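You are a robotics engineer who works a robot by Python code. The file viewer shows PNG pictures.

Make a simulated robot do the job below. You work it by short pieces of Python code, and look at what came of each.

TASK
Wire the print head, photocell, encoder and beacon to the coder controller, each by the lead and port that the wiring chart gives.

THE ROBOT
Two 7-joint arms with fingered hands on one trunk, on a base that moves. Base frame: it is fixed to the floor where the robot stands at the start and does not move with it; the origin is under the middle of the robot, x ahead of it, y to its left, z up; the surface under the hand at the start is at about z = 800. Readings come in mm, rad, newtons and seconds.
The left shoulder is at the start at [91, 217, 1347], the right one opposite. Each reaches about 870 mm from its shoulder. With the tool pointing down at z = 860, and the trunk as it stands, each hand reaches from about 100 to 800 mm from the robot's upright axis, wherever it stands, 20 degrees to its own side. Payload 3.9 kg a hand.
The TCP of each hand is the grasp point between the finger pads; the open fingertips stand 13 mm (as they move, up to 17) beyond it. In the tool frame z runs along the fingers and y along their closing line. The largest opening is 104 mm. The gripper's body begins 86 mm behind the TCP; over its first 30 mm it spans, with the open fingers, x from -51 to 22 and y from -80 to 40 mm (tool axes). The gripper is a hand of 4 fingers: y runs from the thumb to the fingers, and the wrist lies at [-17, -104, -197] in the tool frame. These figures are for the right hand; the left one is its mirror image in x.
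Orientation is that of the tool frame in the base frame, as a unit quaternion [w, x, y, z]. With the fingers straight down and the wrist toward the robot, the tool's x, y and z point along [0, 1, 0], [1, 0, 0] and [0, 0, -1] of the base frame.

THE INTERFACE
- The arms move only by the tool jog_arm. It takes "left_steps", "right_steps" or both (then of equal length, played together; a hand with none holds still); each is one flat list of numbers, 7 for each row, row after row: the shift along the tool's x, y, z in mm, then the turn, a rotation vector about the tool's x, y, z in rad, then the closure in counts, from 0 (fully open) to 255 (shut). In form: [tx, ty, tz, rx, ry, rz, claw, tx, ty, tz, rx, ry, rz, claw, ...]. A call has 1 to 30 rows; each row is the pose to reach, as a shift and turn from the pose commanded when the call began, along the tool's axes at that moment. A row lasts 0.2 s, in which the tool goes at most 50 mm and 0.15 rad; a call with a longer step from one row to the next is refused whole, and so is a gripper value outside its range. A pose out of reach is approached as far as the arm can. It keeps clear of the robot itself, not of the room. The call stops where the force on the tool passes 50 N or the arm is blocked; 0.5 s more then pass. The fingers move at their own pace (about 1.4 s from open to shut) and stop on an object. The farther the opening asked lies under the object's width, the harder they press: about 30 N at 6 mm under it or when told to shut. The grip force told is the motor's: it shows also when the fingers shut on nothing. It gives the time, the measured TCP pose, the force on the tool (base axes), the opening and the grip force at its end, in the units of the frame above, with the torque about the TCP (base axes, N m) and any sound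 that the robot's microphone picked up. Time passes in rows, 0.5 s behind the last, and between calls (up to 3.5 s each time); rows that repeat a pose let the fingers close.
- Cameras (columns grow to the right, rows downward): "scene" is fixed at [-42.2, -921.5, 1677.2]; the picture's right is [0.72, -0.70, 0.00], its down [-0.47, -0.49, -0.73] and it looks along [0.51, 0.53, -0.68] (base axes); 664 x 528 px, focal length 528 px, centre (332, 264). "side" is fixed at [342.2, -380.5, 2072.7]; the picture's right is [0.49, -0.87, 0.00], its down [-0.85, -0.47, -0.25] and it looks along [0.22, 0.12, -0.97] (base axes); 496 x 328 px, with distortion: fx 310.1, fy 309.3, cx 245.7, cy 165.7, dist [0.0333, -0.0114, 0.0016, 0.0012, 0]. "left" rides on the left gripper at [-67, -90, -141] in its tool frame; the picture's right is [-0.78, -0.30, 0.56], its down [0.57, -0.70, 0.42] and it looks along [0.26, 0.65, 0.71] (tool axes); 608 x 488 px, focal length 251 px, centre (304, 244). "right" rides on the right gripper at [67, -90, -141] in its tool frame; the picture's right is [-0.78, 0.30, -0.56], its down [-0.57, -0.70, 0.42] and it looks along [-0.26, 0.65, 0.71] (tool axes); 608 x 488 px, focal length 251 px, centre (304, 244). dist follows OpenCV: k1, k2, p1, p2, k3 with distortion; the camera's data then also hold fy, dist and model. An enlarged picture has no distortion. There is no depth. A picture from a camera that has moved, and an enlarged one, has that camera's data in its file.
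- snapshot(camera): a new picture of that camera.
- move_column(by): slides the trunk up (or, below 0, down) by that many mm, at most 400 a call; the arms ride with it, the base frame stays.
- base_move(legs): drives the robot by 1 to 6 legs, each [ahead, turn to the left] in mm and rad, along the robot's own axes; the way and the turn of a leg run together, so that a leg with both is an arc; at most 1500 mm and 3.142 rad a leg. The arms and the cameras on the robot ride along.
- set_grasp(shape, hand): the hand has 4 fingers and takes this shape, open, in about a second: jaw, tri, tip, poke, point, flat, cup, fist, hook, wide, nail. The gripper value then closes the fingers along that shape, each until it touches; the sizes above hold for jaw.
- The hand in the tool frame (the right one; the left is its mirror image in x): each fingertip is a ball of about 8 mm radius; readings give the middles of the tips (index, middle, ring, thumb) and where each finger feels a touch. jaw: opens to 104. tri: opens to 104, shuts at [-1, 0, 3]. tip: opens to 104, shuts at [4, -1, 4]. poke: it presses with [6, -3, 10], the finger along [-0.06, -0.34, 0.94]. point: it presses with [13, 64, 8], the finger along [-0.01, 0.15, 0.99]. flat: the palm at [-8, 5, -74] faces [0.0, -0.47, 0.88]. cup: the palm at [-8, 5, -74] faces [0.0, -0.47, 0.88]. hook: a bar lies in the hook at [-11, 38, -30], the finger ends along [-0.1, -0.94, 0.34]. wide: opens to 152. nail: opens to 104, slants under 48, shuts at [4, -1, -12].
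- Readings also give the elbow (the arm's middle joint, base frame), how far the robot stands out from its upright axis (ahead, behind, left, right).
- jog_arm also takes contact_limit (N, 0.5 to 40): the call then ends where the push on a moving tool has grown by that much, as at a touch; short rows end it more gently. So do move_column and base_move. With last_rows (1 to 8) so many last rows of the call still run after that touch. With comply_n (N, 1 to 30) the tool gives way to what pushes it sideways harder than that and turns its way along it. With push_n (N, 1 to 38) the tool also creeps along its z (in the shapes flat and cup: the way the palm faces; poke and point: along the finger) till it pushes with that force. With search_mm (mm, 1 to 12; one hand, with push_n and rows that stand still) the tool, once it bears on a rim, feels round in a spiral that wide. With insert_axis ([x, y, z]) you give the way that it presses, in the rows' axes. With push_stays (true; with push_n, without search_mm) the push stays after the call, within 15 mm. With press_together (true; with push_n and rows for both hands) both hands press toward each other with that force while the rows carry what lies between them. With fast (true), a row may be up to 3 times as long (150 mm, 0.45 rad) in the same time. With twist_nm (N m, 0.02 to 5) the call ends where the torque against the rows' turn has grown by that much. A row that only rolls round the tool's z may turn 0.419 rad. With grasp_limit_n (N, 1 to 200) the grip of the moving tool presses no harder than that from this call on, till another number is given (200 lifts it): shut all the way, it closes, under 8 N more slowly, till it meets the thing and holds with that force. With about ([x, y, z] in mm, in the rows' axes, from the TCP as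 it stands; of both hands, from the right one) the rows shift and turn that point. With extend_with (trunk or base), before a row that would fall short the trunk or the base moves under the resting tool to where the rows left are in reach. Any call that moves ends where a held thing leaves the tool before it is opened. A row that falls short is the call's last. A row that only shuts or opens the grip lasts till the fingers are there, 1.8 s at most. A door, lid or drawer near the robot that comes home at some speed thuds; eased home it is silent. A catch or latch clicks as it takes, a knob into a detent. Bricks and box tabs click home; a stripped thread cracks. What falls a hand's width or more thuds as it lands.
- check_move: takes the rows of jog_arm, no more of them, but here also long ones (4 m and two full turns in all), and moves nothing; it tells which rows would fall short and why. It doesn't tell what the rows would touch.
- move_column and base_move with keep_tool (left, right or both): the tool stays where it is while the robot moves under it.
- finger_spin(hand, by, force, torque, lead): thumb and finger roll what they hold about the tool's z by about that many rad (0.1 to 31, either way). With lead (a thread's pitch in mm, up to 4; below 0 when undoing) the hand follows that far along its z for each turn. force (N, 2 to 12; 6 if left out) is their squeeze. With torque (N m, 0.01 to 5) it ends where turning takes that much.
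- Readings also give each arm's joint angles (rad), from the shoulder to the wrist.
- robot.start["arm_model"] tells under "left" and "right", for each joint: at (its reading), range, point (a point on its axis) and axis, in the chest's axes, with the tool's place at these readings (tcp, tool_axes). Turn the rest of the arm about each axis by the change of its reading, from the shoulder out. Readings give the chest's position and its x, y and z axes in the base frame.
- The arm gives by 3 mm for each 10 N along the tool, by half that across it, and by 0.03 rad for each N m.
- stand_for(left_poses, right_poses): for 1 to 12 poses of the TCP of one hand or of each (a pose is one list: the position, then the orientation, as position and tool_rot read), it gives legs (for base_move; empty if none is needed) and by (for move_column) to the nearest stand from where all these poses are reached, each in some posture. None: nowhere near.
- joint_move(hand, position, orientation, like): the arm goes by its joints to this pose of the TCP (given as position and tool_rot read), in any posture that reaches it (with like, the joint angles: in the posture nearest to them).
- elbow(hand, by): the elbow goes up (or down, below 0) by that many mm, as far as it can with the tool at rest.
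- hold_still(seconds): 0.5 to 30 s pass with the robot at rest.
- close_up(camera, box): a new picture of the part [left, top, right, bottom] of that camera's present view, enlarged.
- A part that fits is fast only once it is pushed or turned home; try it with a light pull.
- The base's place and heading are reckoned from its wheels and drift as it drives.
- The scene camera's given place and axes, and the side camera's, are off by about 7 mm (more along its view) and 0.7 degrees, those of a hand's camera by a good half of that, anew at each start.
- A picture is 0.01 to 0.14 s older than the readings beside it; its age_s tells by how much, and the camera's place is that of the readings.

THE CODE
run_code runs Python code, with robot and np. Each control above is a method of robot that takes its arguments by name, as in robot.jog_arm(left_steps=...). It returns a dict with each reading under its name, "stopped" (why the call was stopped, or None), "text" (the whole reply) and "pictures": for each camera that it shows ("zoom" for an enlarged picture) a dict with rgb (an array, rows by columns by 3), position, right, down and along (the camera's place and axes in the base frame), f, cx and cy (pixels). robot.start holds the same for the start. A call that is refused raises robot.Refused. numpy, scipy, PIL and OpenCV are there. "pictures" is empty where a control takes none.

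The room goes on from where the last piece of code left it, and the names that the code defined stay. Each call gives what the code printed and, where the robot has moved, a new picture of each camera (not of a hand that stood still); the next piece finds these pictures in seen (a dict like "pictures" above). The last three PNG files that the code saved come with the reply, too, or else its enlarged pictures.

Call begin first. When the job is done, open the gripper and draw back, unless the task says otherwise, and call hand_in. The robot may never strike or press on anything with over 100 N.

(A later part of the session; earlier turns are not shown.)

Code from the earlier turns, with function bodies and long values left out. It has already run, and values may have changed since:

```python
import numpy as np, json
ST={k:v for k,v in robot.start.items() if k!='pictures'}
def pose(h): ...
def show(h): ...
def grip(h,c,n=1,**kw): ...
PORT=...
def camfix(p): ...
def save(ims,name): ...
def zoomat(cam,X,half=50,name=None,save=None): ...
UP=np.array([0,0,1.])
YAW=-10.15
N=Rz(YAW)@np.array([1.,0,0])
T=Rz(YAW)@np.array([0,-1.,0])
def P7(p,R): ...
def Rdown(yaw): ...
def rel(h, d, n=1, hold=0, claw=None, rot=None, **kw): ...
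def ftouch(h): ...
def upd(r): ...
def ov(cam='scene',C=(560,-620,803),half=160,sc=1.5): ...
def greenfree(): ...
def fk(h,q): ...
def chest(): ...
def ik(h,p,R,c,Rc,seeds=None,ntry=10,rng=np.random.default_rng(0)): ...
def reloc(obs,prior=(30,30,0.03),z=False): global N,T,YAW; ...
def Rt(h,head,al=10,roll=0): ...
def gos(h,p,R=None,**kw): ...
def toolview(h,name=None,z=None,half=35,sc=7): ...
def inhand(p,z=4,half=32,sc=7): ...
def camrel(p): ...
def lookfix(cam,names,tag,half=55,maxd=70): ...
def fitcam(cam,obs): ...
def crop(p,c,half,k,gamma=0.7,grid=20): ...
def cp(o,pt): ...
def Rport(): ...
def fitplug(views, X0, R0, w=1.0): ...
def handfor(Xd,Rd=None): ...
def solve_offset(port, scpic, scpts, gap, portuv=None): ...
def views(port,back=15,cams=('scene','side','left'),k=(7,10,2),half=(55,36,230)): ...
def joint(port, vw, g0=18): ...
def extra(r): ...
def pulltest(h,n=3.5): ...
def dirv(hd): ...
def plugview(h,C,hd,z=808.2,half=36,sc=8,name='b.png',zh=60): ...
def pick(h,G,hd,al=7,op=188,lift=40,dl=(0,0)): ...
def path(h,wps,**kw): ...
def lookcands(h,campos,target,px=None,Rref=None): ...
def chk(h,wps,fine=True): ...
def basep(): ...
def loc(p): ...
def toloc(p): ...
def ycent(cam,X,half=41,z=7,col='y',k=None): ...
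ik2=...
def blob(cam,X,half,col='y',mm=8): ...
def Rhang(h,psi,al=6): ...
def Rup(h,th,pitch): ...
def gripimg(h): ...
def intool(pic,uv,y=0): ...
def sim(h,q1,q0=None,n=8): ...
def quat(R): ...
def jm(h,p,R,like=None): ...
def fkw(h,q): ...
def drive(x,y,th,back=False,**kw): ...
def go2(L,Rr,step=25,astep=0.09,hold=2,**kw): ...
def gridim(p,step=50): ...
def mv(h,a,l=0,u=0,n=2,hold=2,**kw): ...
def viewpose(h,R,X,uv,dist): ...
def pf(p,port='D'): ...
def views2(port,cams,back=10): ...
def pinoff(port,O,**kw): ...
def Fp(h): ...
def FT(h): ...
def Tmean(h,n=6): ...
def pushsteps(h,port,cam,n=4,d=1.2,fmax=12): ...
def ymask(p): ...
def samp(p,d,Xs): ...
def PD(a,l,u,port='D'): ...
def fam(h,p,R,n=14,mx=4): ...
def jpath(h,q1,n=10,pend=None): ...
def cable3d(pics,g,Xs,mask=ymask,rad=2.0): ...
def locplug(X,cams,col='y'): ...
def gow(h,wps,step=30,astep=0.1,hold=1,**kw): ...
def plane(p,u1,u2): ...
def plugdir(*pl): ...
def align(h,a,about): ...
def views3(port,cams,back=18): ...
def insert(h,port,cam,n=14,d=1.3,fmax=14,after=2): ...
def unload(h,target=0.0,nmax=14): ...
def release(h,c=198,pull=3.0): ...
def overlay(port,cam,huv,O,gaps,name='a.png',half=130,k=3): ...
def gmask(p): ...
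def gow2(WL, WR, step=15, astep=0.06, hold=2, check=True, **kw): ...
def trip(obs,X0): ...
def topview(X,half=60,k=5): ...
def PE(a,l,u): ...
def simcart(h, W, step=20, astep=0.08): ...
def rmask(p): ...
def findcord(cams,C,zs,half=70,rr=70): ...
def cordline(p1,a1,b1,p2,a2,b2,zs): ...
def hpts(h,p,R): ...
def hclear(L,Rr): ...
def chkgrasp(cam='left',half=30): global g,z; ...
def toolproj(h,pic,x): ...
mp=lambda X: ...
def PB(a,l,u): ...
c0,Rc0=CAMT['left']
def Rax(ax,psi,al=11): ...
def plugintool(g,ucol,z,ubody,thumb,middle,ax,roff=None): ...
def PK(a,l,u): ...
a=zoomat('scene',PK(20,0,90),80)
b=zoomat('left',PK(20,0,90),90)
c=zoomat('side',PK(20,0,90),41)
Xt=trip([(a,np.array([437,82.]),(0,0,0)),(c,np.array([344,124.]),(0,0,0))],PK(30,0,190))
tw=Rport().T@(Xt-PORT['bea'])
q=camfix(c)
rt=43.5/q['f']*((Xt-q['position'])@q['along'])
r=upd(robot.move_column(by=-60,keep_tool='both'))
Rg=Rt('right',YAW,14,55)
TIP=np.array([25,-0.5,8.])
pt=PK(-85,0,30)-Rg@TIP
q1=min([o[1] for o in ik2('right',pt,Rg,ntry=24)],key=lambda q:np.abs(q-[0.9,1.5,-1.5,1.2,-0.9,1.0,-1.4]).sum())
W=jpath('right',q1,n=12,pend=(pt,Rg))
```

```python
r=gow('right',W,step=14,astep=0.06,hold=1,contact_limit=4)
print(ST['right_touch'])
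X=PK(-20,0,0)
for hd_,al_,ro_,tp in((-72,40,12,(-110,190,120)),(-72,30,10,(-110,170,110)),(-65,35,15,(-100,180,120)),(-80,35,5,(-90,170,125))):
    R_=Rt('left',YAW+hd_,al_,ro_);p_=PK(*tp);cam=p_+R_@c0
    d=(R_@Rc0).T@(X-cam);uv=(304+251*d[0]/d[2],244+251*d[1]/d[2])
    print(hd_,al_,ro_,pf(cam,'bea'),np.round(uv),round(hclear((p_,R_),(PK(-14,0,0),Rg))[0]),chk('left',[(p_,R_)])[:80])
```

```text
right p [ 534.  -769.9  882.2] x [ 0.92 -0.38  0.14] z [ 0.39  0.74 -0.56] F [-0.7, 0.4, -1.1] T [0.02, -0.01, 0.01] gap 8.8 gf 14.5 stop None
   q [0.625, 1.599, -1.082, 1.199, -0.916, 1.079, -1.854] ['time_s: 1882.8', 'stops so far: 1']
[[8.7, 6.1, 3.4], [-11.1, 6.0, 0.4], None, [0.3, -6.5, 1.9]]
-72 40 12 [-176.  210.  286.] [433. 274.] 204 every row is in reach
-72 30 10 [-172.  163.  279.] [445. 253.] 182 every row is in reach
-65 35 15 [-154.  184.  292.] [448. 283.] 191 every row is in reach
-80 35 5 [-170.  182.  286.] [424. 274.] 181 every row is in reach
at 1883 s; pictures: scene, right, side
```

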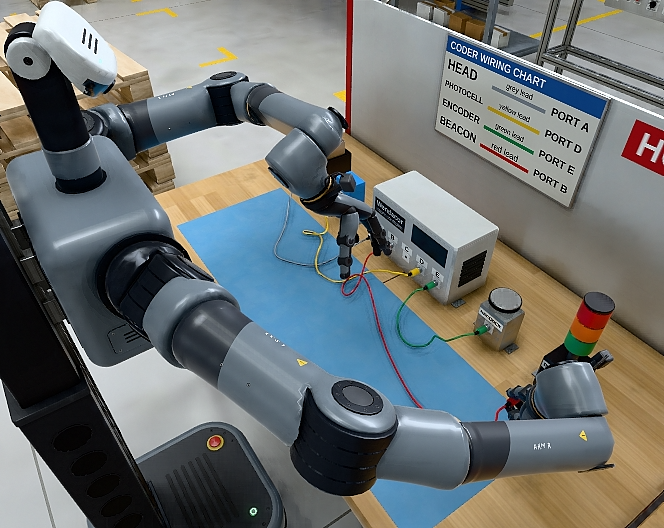

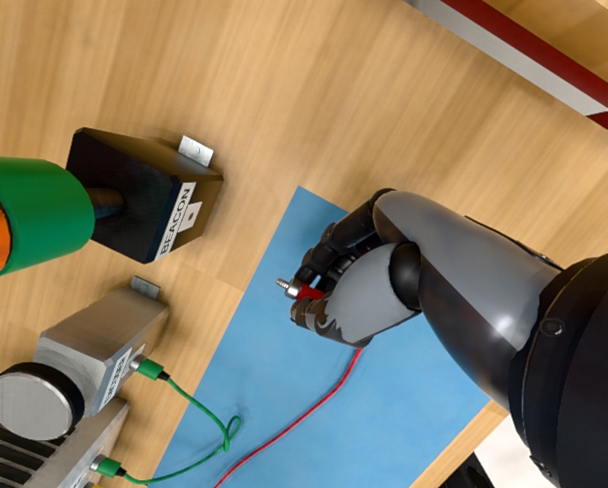

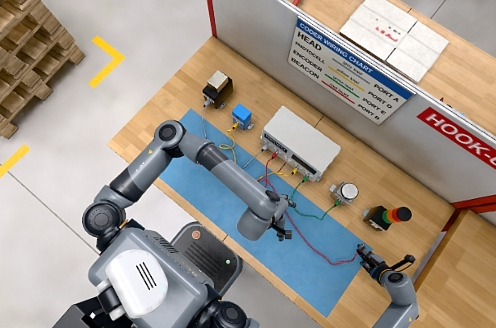

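```python
RL=Rup('left',YAW-80,28);pLv=PK(-88,150,98)
print(chk('left',[(pLv+UP*50,RL),(pLv,RL)]))
r=gow('left',[(pLv+UP*50-N*30,RL),(pLv,RL)],step=20,astep=0.08,hold=1,contact_limit=4)
r=gos('right',PK(-48,0,0)-Rg@TIP,Rg,step=10,hold=3,contact_limit=4)
zl=zoomat('left',PK(-68,0,0),32);g=gripimg('right')
save([gridim(zl),gridim(g)],'a.png')
```

```text
every row is in reach
left p [ 584.4 -625.5  949.2] x [ 1.   -0.02  0.  ] z [-0.01 -0.47 -0.88] F [0.9, -1.0, -0.7] T [0.02, 0.02, -0.01] gap 96.0 gf 0.0 stop None
   q [1.963, -0.026, -2.114, 0.812, -2.367, -0.449, -1.628] ['time_s: 1896.7', 'stops so far: 1']
right p [ 569.2 -778.   851.7] x [ 0.91 -0.38  0.14] z [ 0.4   0.73 -0.56] F [0.1, 0.3, -0.5] T [0.01, 0.01, -0.02] gap 8.8 gf 15.3 stop None
at 1900 s; pictures: scene, right, left, side, a.png
```

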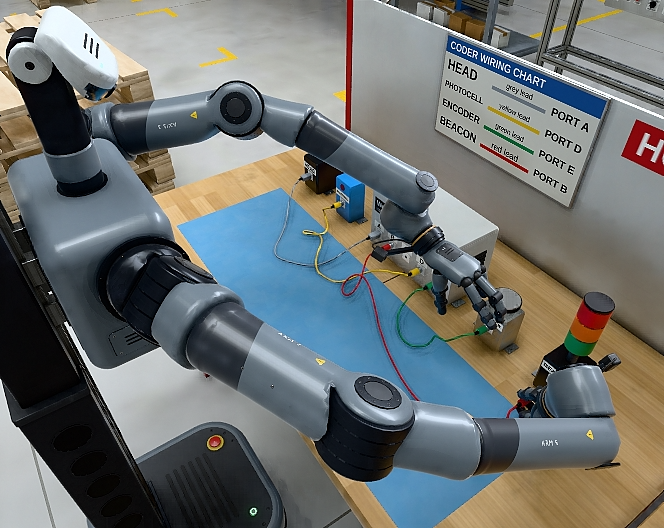

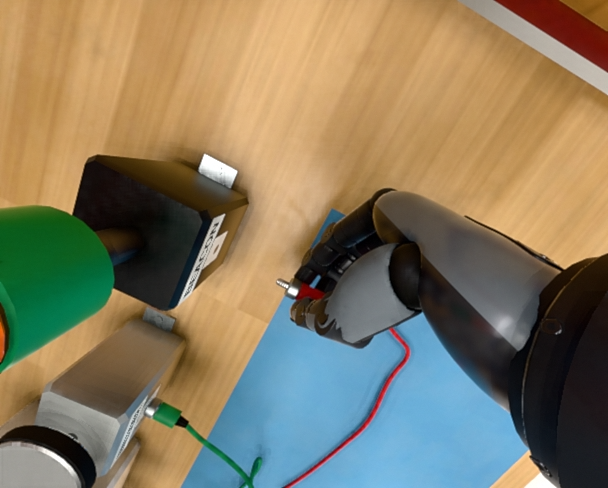

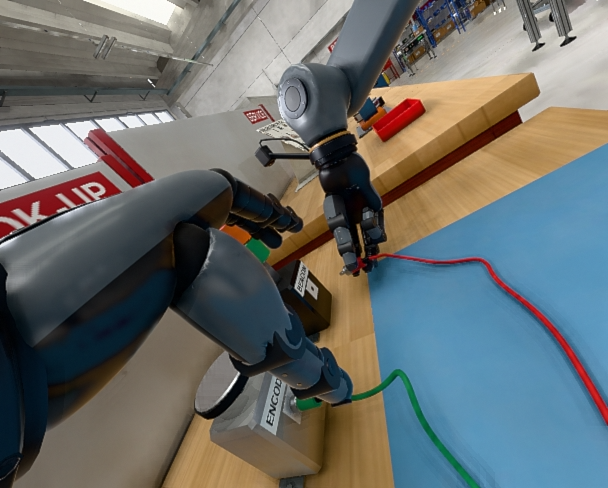

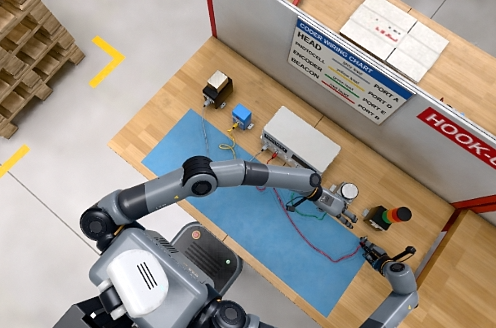

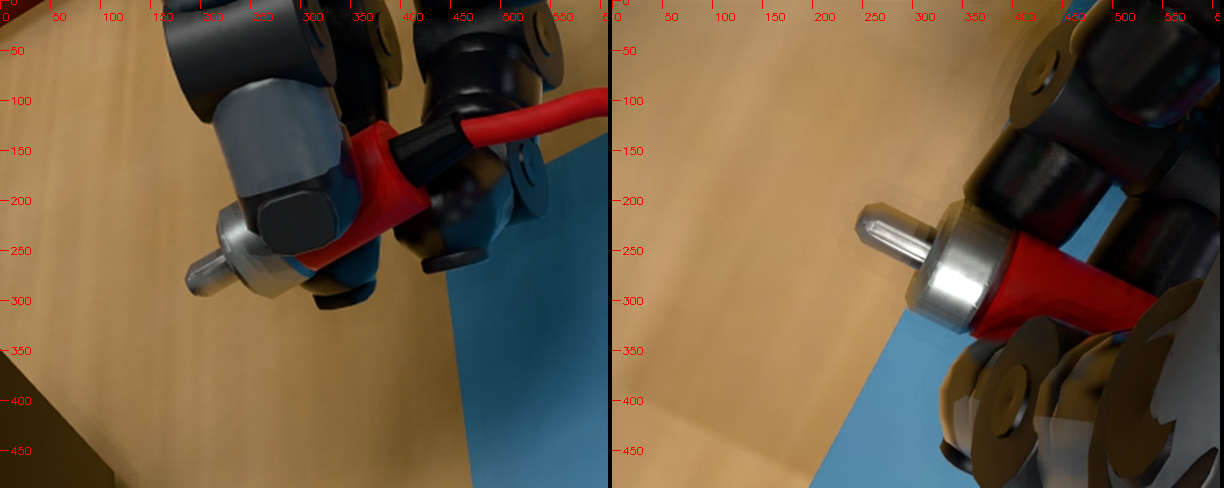

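```python
a=plugdir(plane(zl,(188,286),(464,132)),plane(g,(247,219),(383,283)))
print('in tool',pose('right')[1].T@Rport()@a)
r=align('right',a,[25,0,8])
r=mv('right',12,n=3,hold=3)
O=views3('bea',('left','right','side'))
```

```text
dir (ahead,left,up) [ 1.    0.02 -0.01] deg left,up [ 1.2 -0.4]
in tool [ 0.96 -0.01  0.27]
right p [ 570.1 -777.2  852.1] x [ 0.91 -0.4   0.14] z [ 0.4   0.73 -0.56] F [0.7, -0.7, -0.2] T [-0.01, -0.02, 0.01] gap 8.8 gf 14.4 stop None
    right_mean force: [0.06, 0.14, -0.24]
    right_touch: [[7.5, 6.7, 3.3], [-10.9, 6.5, 0.8], -, [-0.7, -6.3, 2.3]]
right p [ 582.  -779.8  851.3] x [ 0.91 -0.4   0.14] z [ 0.4   0.73 -0.56] F [0.1, 0.0, 0.0] T [0.01, -0.02, -0.01] gap 8.8 gf 14.7 stop None
    right_mean force: [-0.5, -0.14, -0.03]
    right_touch: [[7.9, 6.5, 3.7], [-10.6, 5.6, 0.9], -, [0.1, -6.6, 1.4]]
{'left': (173, 138, 3), 'right': (0, 0, 1.5), 'side': (212, 133, 10)}
at 1905 s; pictures: scene, right, side, a.png, b.png, c.png
```

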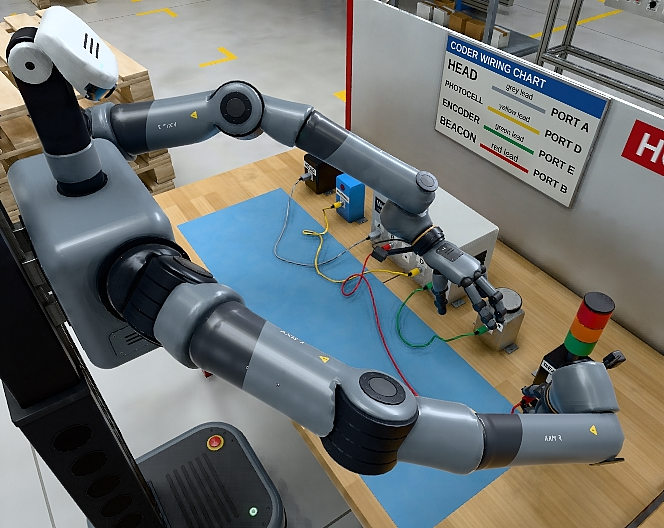

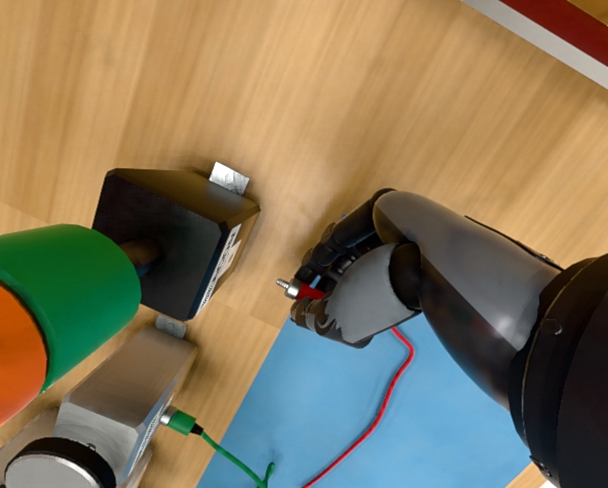

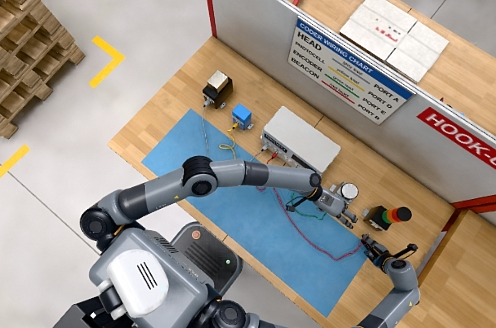

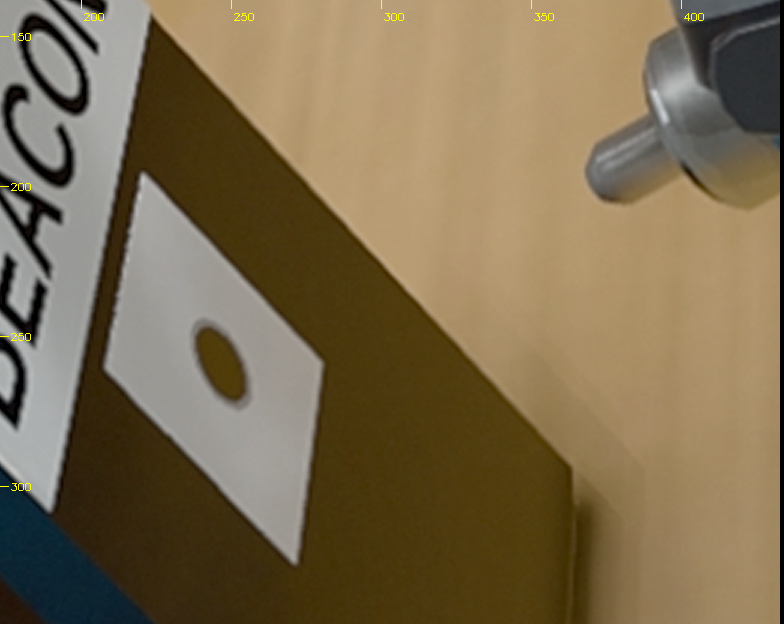

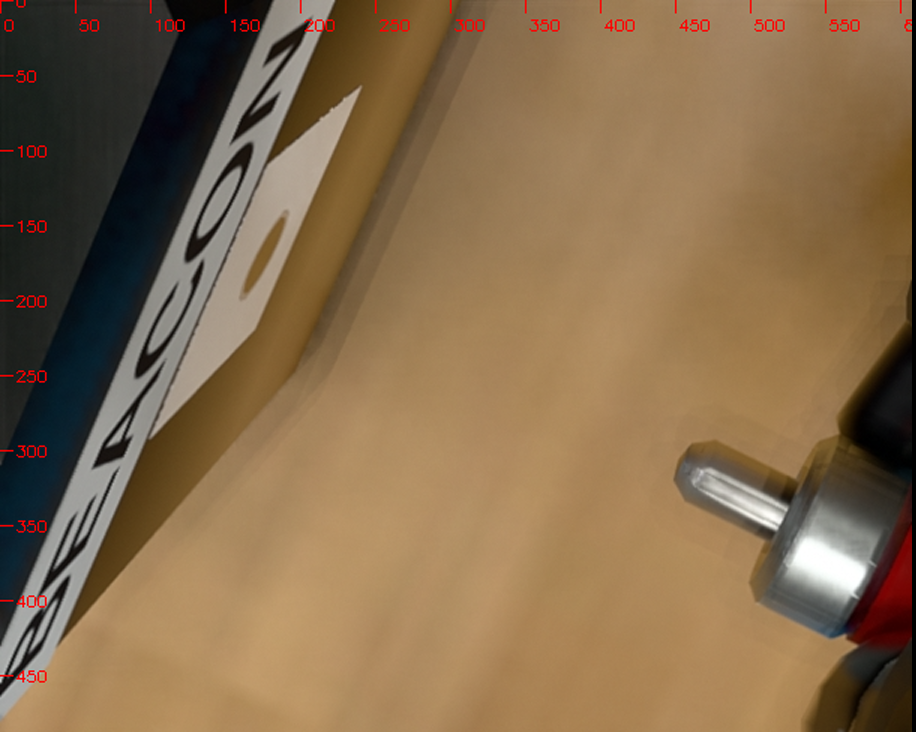

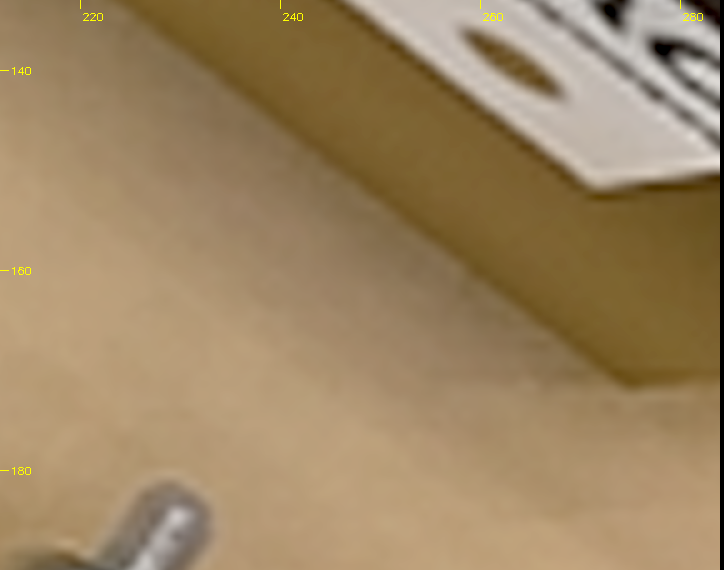

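```python
x=pinoff('bea',O,left=((221,363),(597,182)),right=((265,255),(684,466)),side=((513,65),(188,498)))
r=mv('right',-x[0]-16,-x[1],-x[2],n=4,hold=3,contact_limit=3)
O=views3('bea',('left','side'),back=10)
```

```text
ahead,left,up [-36.69   1.34  -0.53] res [ 0.9 -0.9 -1.3 -0.3 -0.7 -0.3]
right p [ 602.1 -784.9  851.6] x [ 0.91 -0.4   0.14] z [ 0.4   0.73 -0.56] F [0.3, -0.5, -0.9] T [0.03, -0.02, -0.01] gap 8.8 gf 14.8 stop None
    right_mean force: [0.21, 0.07, -0.27]
    right_touch: [[7.8, 7.7, 4.4], [-11.3, 6.1, 1.0], -, [-0.2, -7.0, 1.7]]
{'left': (170, 140, 3), 'side': (213, 132, 10)}
at 1909 s; pictures: scene, right, side, a.png, b.png
```

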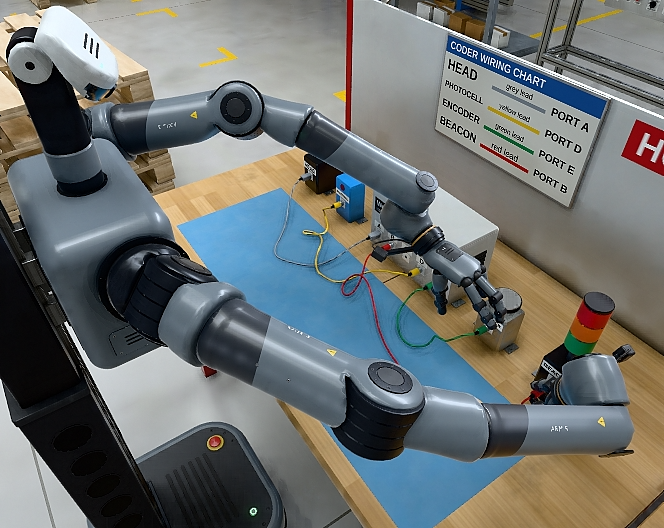

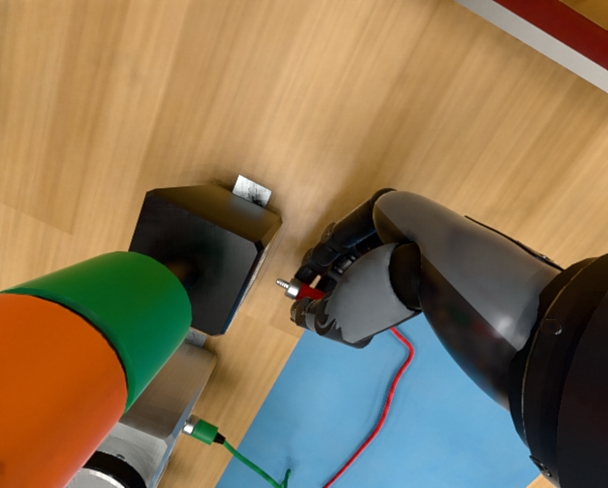

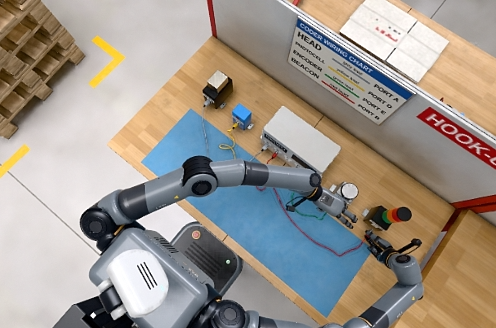

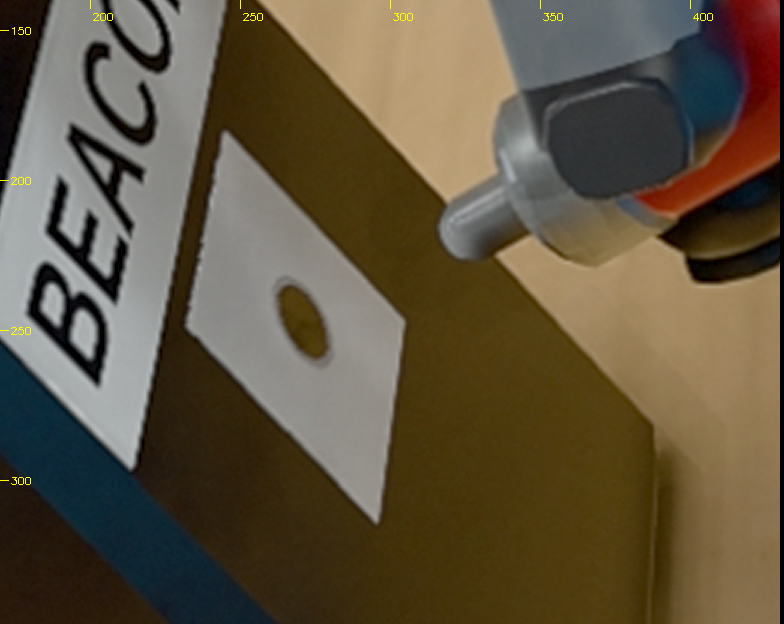

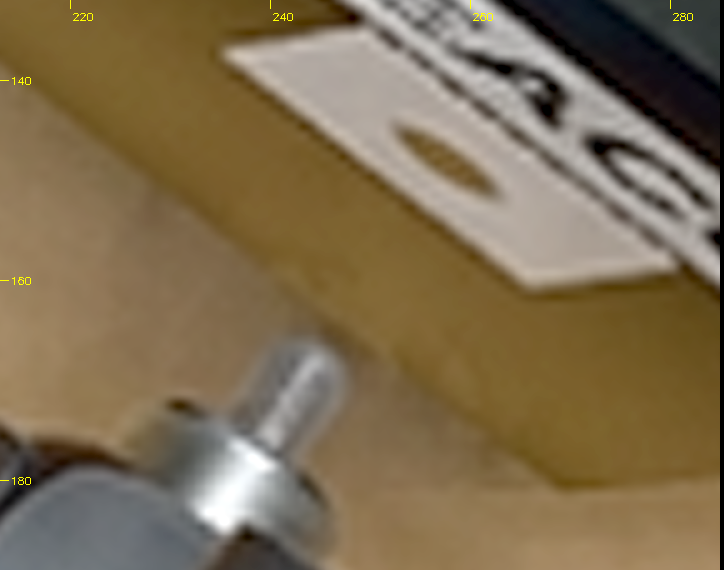

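```python
x=pinoff('bea',O,left=((303,322),(452,238)),side=((446,163),(322,354)))
r=mv('right',-x[0]-5,-x[1],-x[2],n=3,hold=3,contact_limit=3)
O=views3('bea',('left','side'),back=5)
```

```text
ahead,left,up [-15.1   -0.35   0.17] res [ 0.1 -0.1  0.1 -0.3]
right p [ 612.2 -786.4  852. ] x [ 0.91 -0.4   0.14] z [ 0.4   0.73 -0.56] F [-0.2, -0.9, 0.4] T [0.0, 0.01, 0.02] gap 8.8 gf 15.0 stop None
    right_mean force: [0.07, 0.01, -0.09]
    right_touch: [[7.7, 7.3, 4.8], [-11.4, 5.8, 1.2], -, [0.4, -6.8, 2.6]]
{'left': (172, 140, 3), 'side': (212, 132, 10)}
at 1913 s; pictures: scene, right, side, a.png, b.png
```

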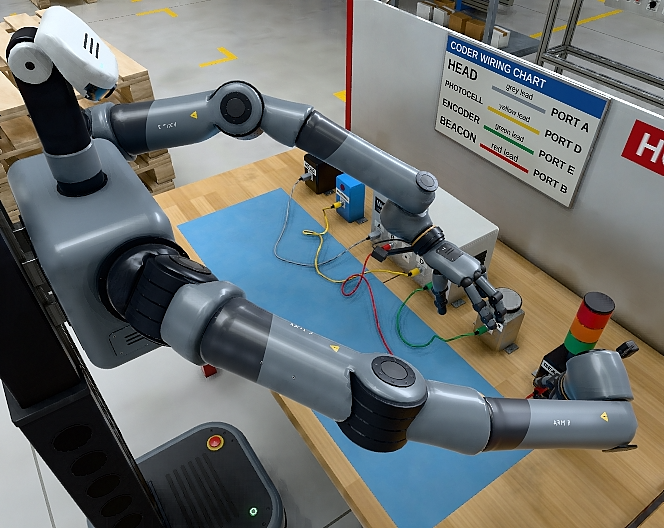

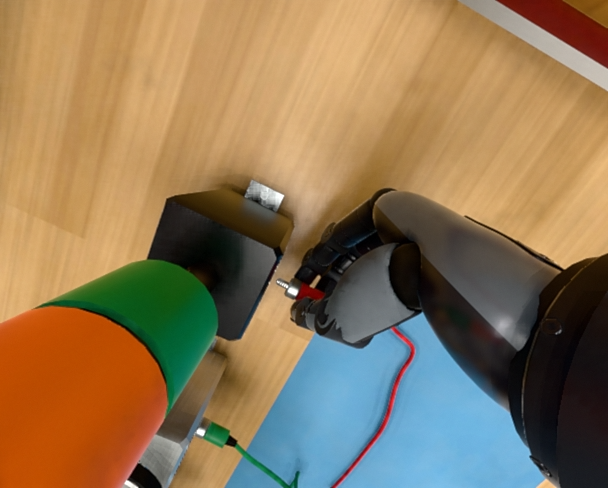

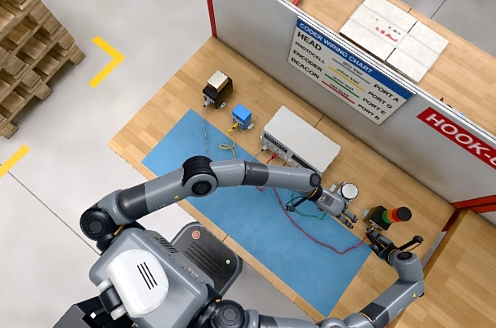

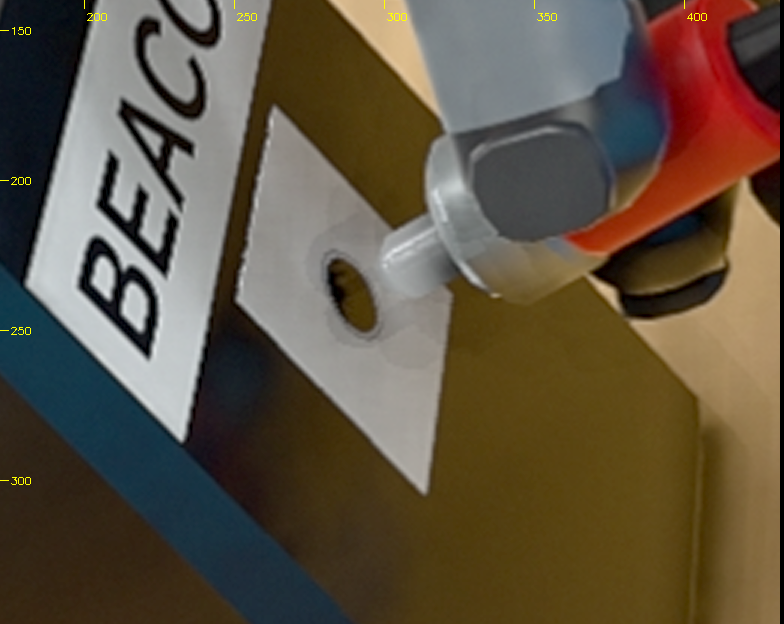

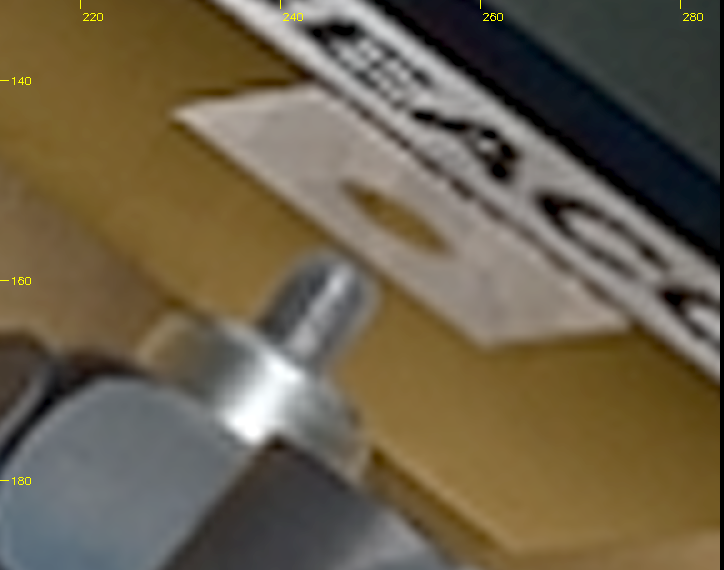

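```python
x=pinoff('bea',O,left=((352,295),(392,274)),side=((395,218),(352,266)))
r=mv('right',-x[0]-2,-x[1],-x[2],n=2,hold=2)
s=insert('right','bea','left',n=6,fmax=10)
```

```text
ahead,left,up [-4.43  0.56  0.33] res [-0.   0.  -0.   0.1]
right p [ 613.4 -787.7  852.1] x [ 0.91 -0.4   0.14] z [ 0.4   0.73 -0.56] F [-0.2, 1.1, -1.4] T [0.01, -0.01, 0.0] gap 8.8 gf 14.6 stop None
    right_mean force: [0.15, 0.31, 0.04]
    right_touch: [[7.9, 7.2, 3.8], [-10.4, 6.2, 0.9], -, [0.6, -7.3, 1.8]]
0 [-0.2 -0.3 -0.2] [-0.    0.02  0.02] 8.8 15.5 [4.3, 0.8, None, 1.8]  
1 [-0.8  0.5 -0.4] [0.02 0.02 0.04] 8.9 14.7 [4.0, 1.0, None, 2.2]  
2 [-1.3  1.4  0. ] [0.02 0.02 0.07] 8.9 14.4 [3.3, 1.6, None, 2.4]  
3 [-2.3  1.7 -0.2] [0.01 0.01 0.01] 8.9 14.7 [4.4, 0.2, None, 2.6]  
4 [-3.8  1.3 -0.7] [-0.01  0.05  0.01] 8.6 15.0 [4.4, 1.9, None, 1.5]  
5 [-5.1  1.2 -0.4] [-0.01  0.01 -0.01] 8.6 14.3 [4.7, 1.8, None, 2.5]
at 1927 s; pictures: scene, right, side, a.png
```

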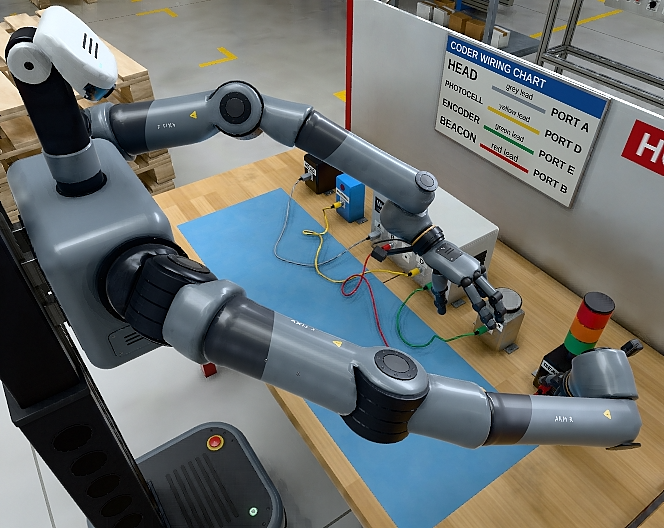

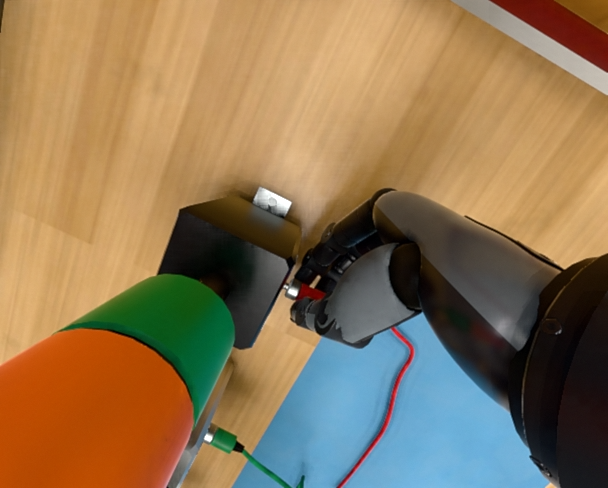

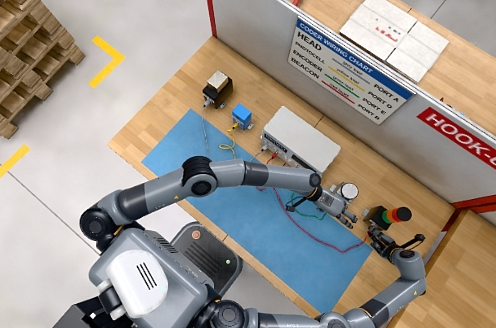

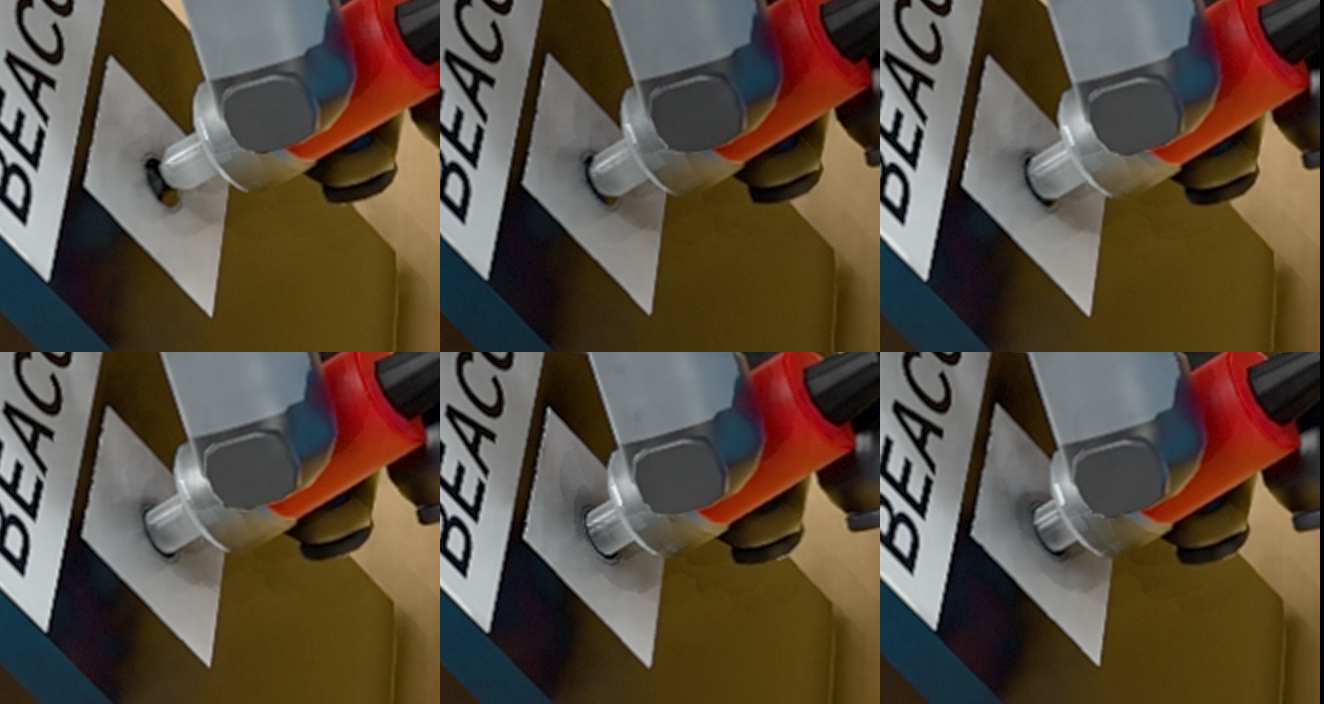

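```python
r=grip('right',255,n=2,grasp_limit_n=22)
s=insert('right','bea','left',n=12,fmax=14,after=3);print(s)
```

```text
0 [-5.1  0.5  0.4] [ 0.   -0.02  0.01] 7.5 21.9 [4.3, 2.8, None, 3.4]  
1 [-6.9  0.6  0.1] [-0.03  0.    0.  ] 7.5 22.0 [4.1, 2.2, None, 3.5]  
2 [-9.4  0.8  0.5] [ 0.05 -0.    0.07] 7.5 22.2 [3.8, 2.2, None, 3.1]  
3 [-10.3   0.9   0.9] [ 0.01 -0.03  0.05] 7.5 22.7 [4.4, 2.0, None, 2.5]  
4 [-12.1   1.9   0.5] [-0.01  0.01  0.03] 7.6 22.3 [3.9, 1.6, None, 2.6]  
5 [-10.1   1.7   0.7] [ 0.02 -0.02  0.04] 7.5 22.0 [4.2, 2.1, None, 2.6]  ['heard: snap']
6 [-10.7   1.5   0.6] [ 0.02 -0.04  0.  ] 7.5 21.6 [4.2, 1.9, None, 3.0]  
7 [-13.1   1.6   0. ] [-0.03 -0.01  0.04] 7.5 21.7 [4.1, 1.9, None, 2.9]  
8 [-16.3   1.6  -0.1] [-0.04  0.    0.06] 7.1 22.2 [4.2, 2.0, None, 1.1]  
True
at 1944 s; pictures: scene, right, side, a.png
```

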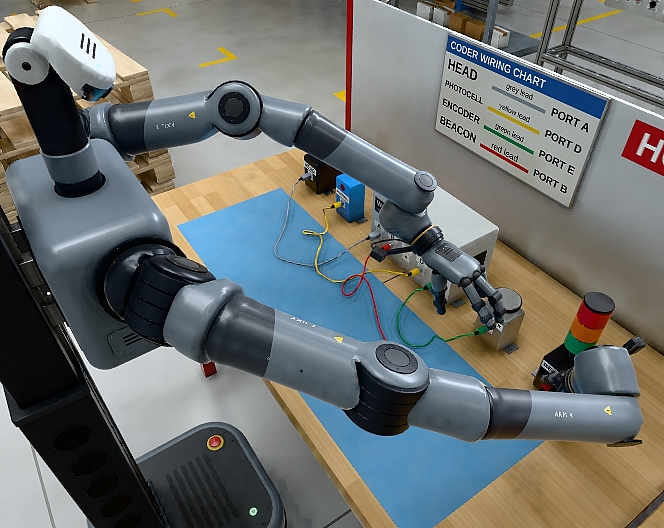

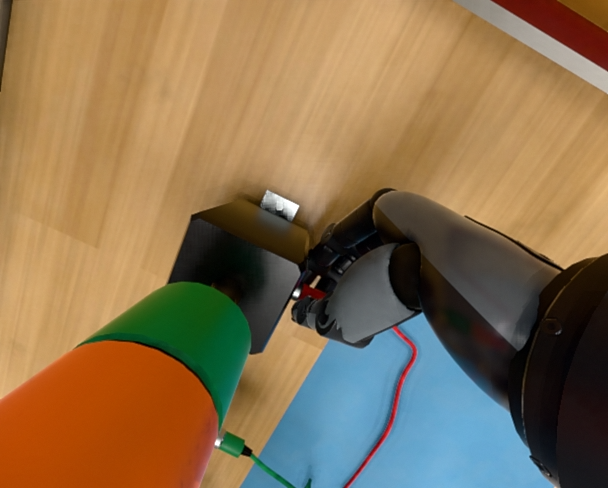

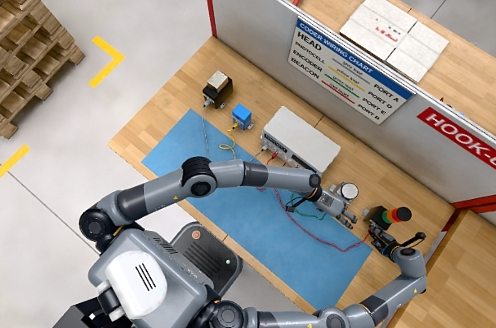

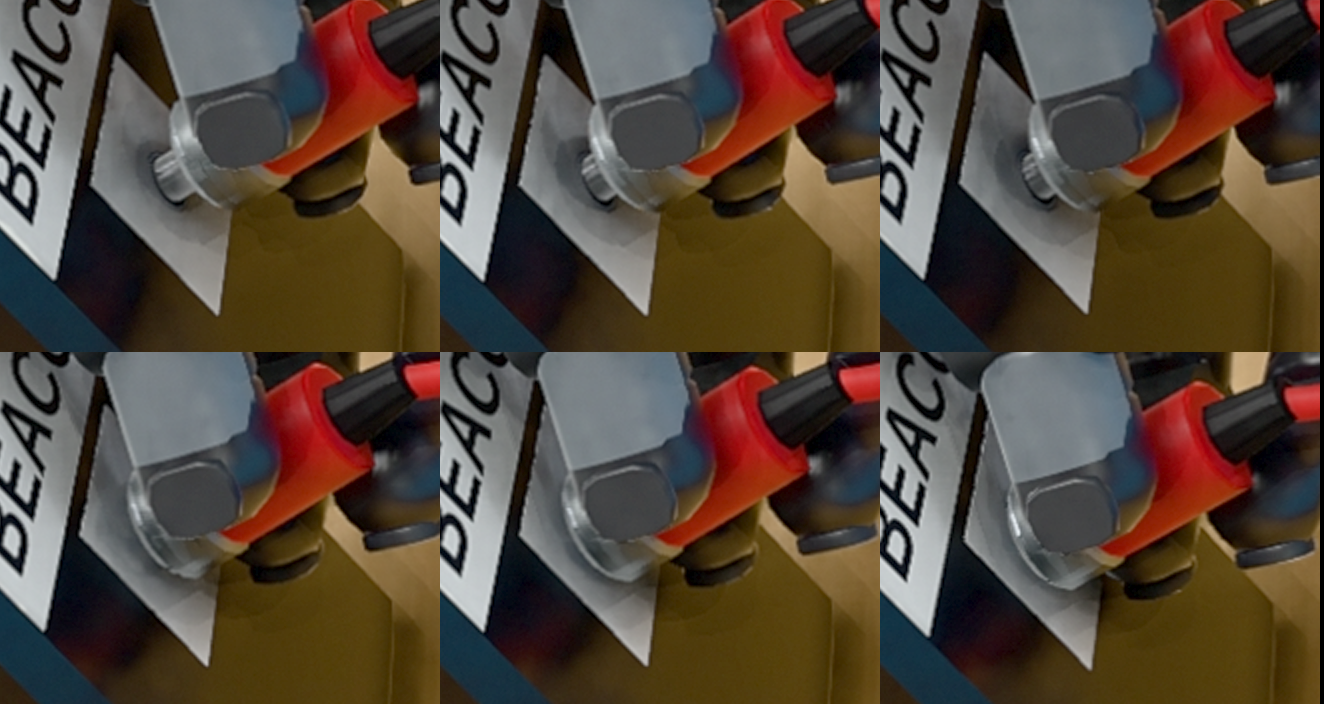

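```python
release('right',pull=2.5)
O=views3('bea',('left','side'),back=18)
```

```text
force [ 2.8 -0.1  1. ] steps 7
right p [ 626.3 -788.7  852. ] x [ 0.9  -0.4   0.15] z [ 0.41  0.72 -0.55] F [1.9, 0.0, 0.0] T [-0.04, -0.06, -0.05] gap 7.8 gf 22.6 stop None
    right_touch: [[7.9, 7.5, 4.7], [-10.4, 6.2, 2.2], -, [-0.4, -6.9, 2.3]]
right p [ 610.1 -810.3  868.5] x [ 0.91 -0.4   0.15] z [ 0.41  0.72 -0.55] F [-0.7, 0.5, 0.2] T [0.03, -0.01, -0.01] gap 23.3 gf 0.0 stop None
right p [ 572.  -802.   919.8] x [ 0.91 -0.4   0.15] z [ 0.41  0.72 -0.55] F [0.0, 0.9, 0.4] T [0.03, -0.03, -0.03] gap 23.3 gf 0.0 stop None
    right_mean force: [-0.05, 0.47, -0.02]
{'left': (172, 139, 3), 'side': (212, 133, 10)}
at 1961 s; pictures: scene, right, side, a.png, b.png
```

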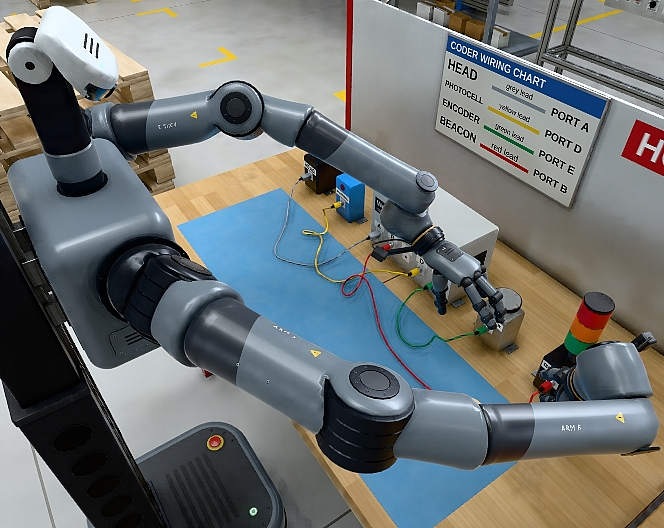

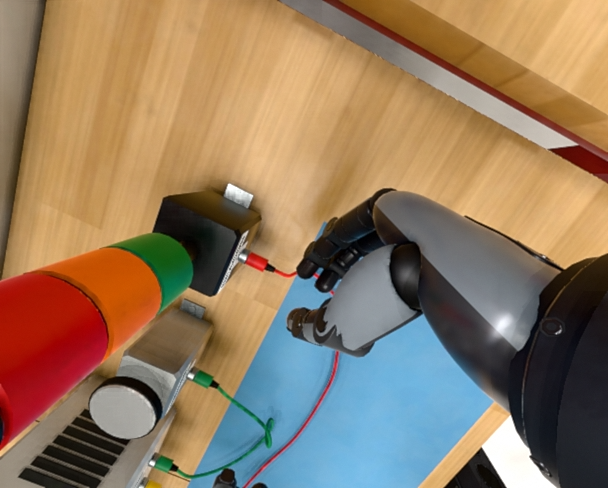

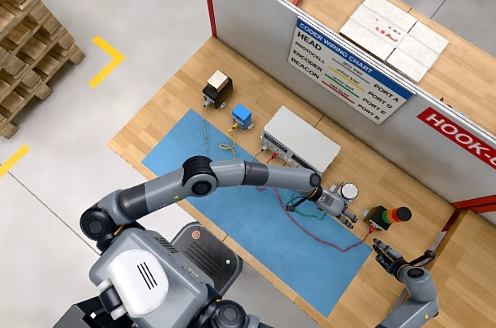

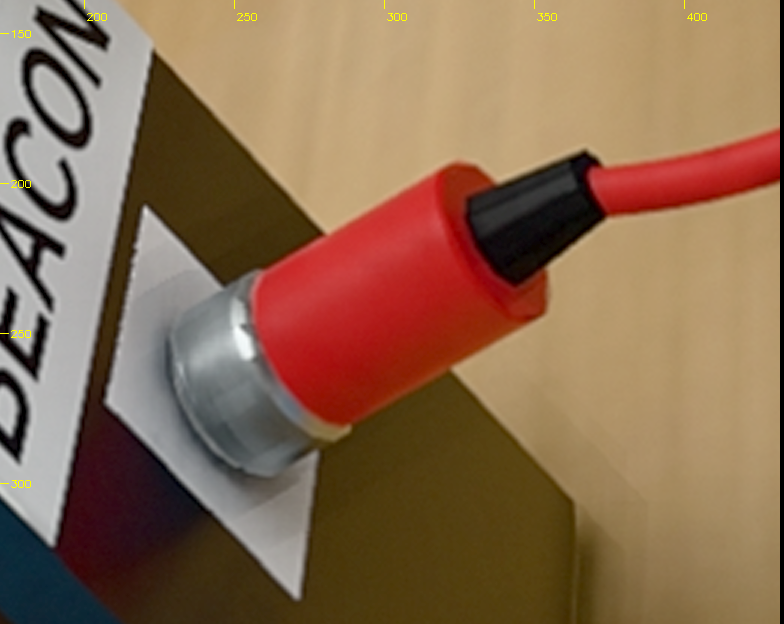

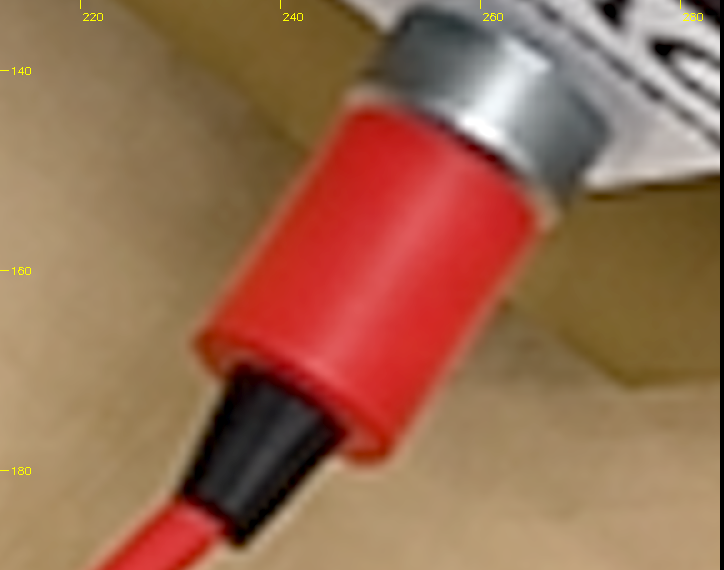

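```python
overlay('bea','left',(222,398),O,(0,1.5),name='a.png')
r=rel('right',-N*90+UP*130-T*20,n=6,hold=1,contact_limit=5)
r=gos('left',pose('left')[0]-N*60+UP*110-T*90,Rup('left',YAW-65,25),step=25,astep=0.08,contact_limit=5)
print({k:pf(PORT[k],'B').tolist() for k in PORT})
```

```text
right p [ 487.3 -764.4 1049.3] x [ 0.9  -0.4   0.15] z [ 0.41  0.72 -0.56] F [0.1, -0.4, -0.8] T [0.01, 0.01, -0.01] gap 23.3 gf 0.1 stop None
left p [ 541.3 -524.7 1060.3] x [ 0.97  0.24 -0.  ] z [ 0.1  -0.41 -0.91] F [1.3, -0.5, 0.4] T [-0.01, 0.0, 0.02] gap 96.0 gf 0.1 stop None
{'head': [-0.0, 368.0, 0.0], 'photo': [-0.0, 208.0, 0.0], 'A': [-0.0, 52.0, 0.0], 'E': [-0.0, -156.0, 0.0], 'enc': [-0.0, -312.0, 0.0], 'bea': [-0.0, -471.0, 0.0], 'B': [0.0, 0.0, 0.0], 'C': [0.0, -52.0, 0.0], 'D': [-0.0, -104.0, 0.0]}
at 1977 s; pictures: scene, right, left, side, a.png
```

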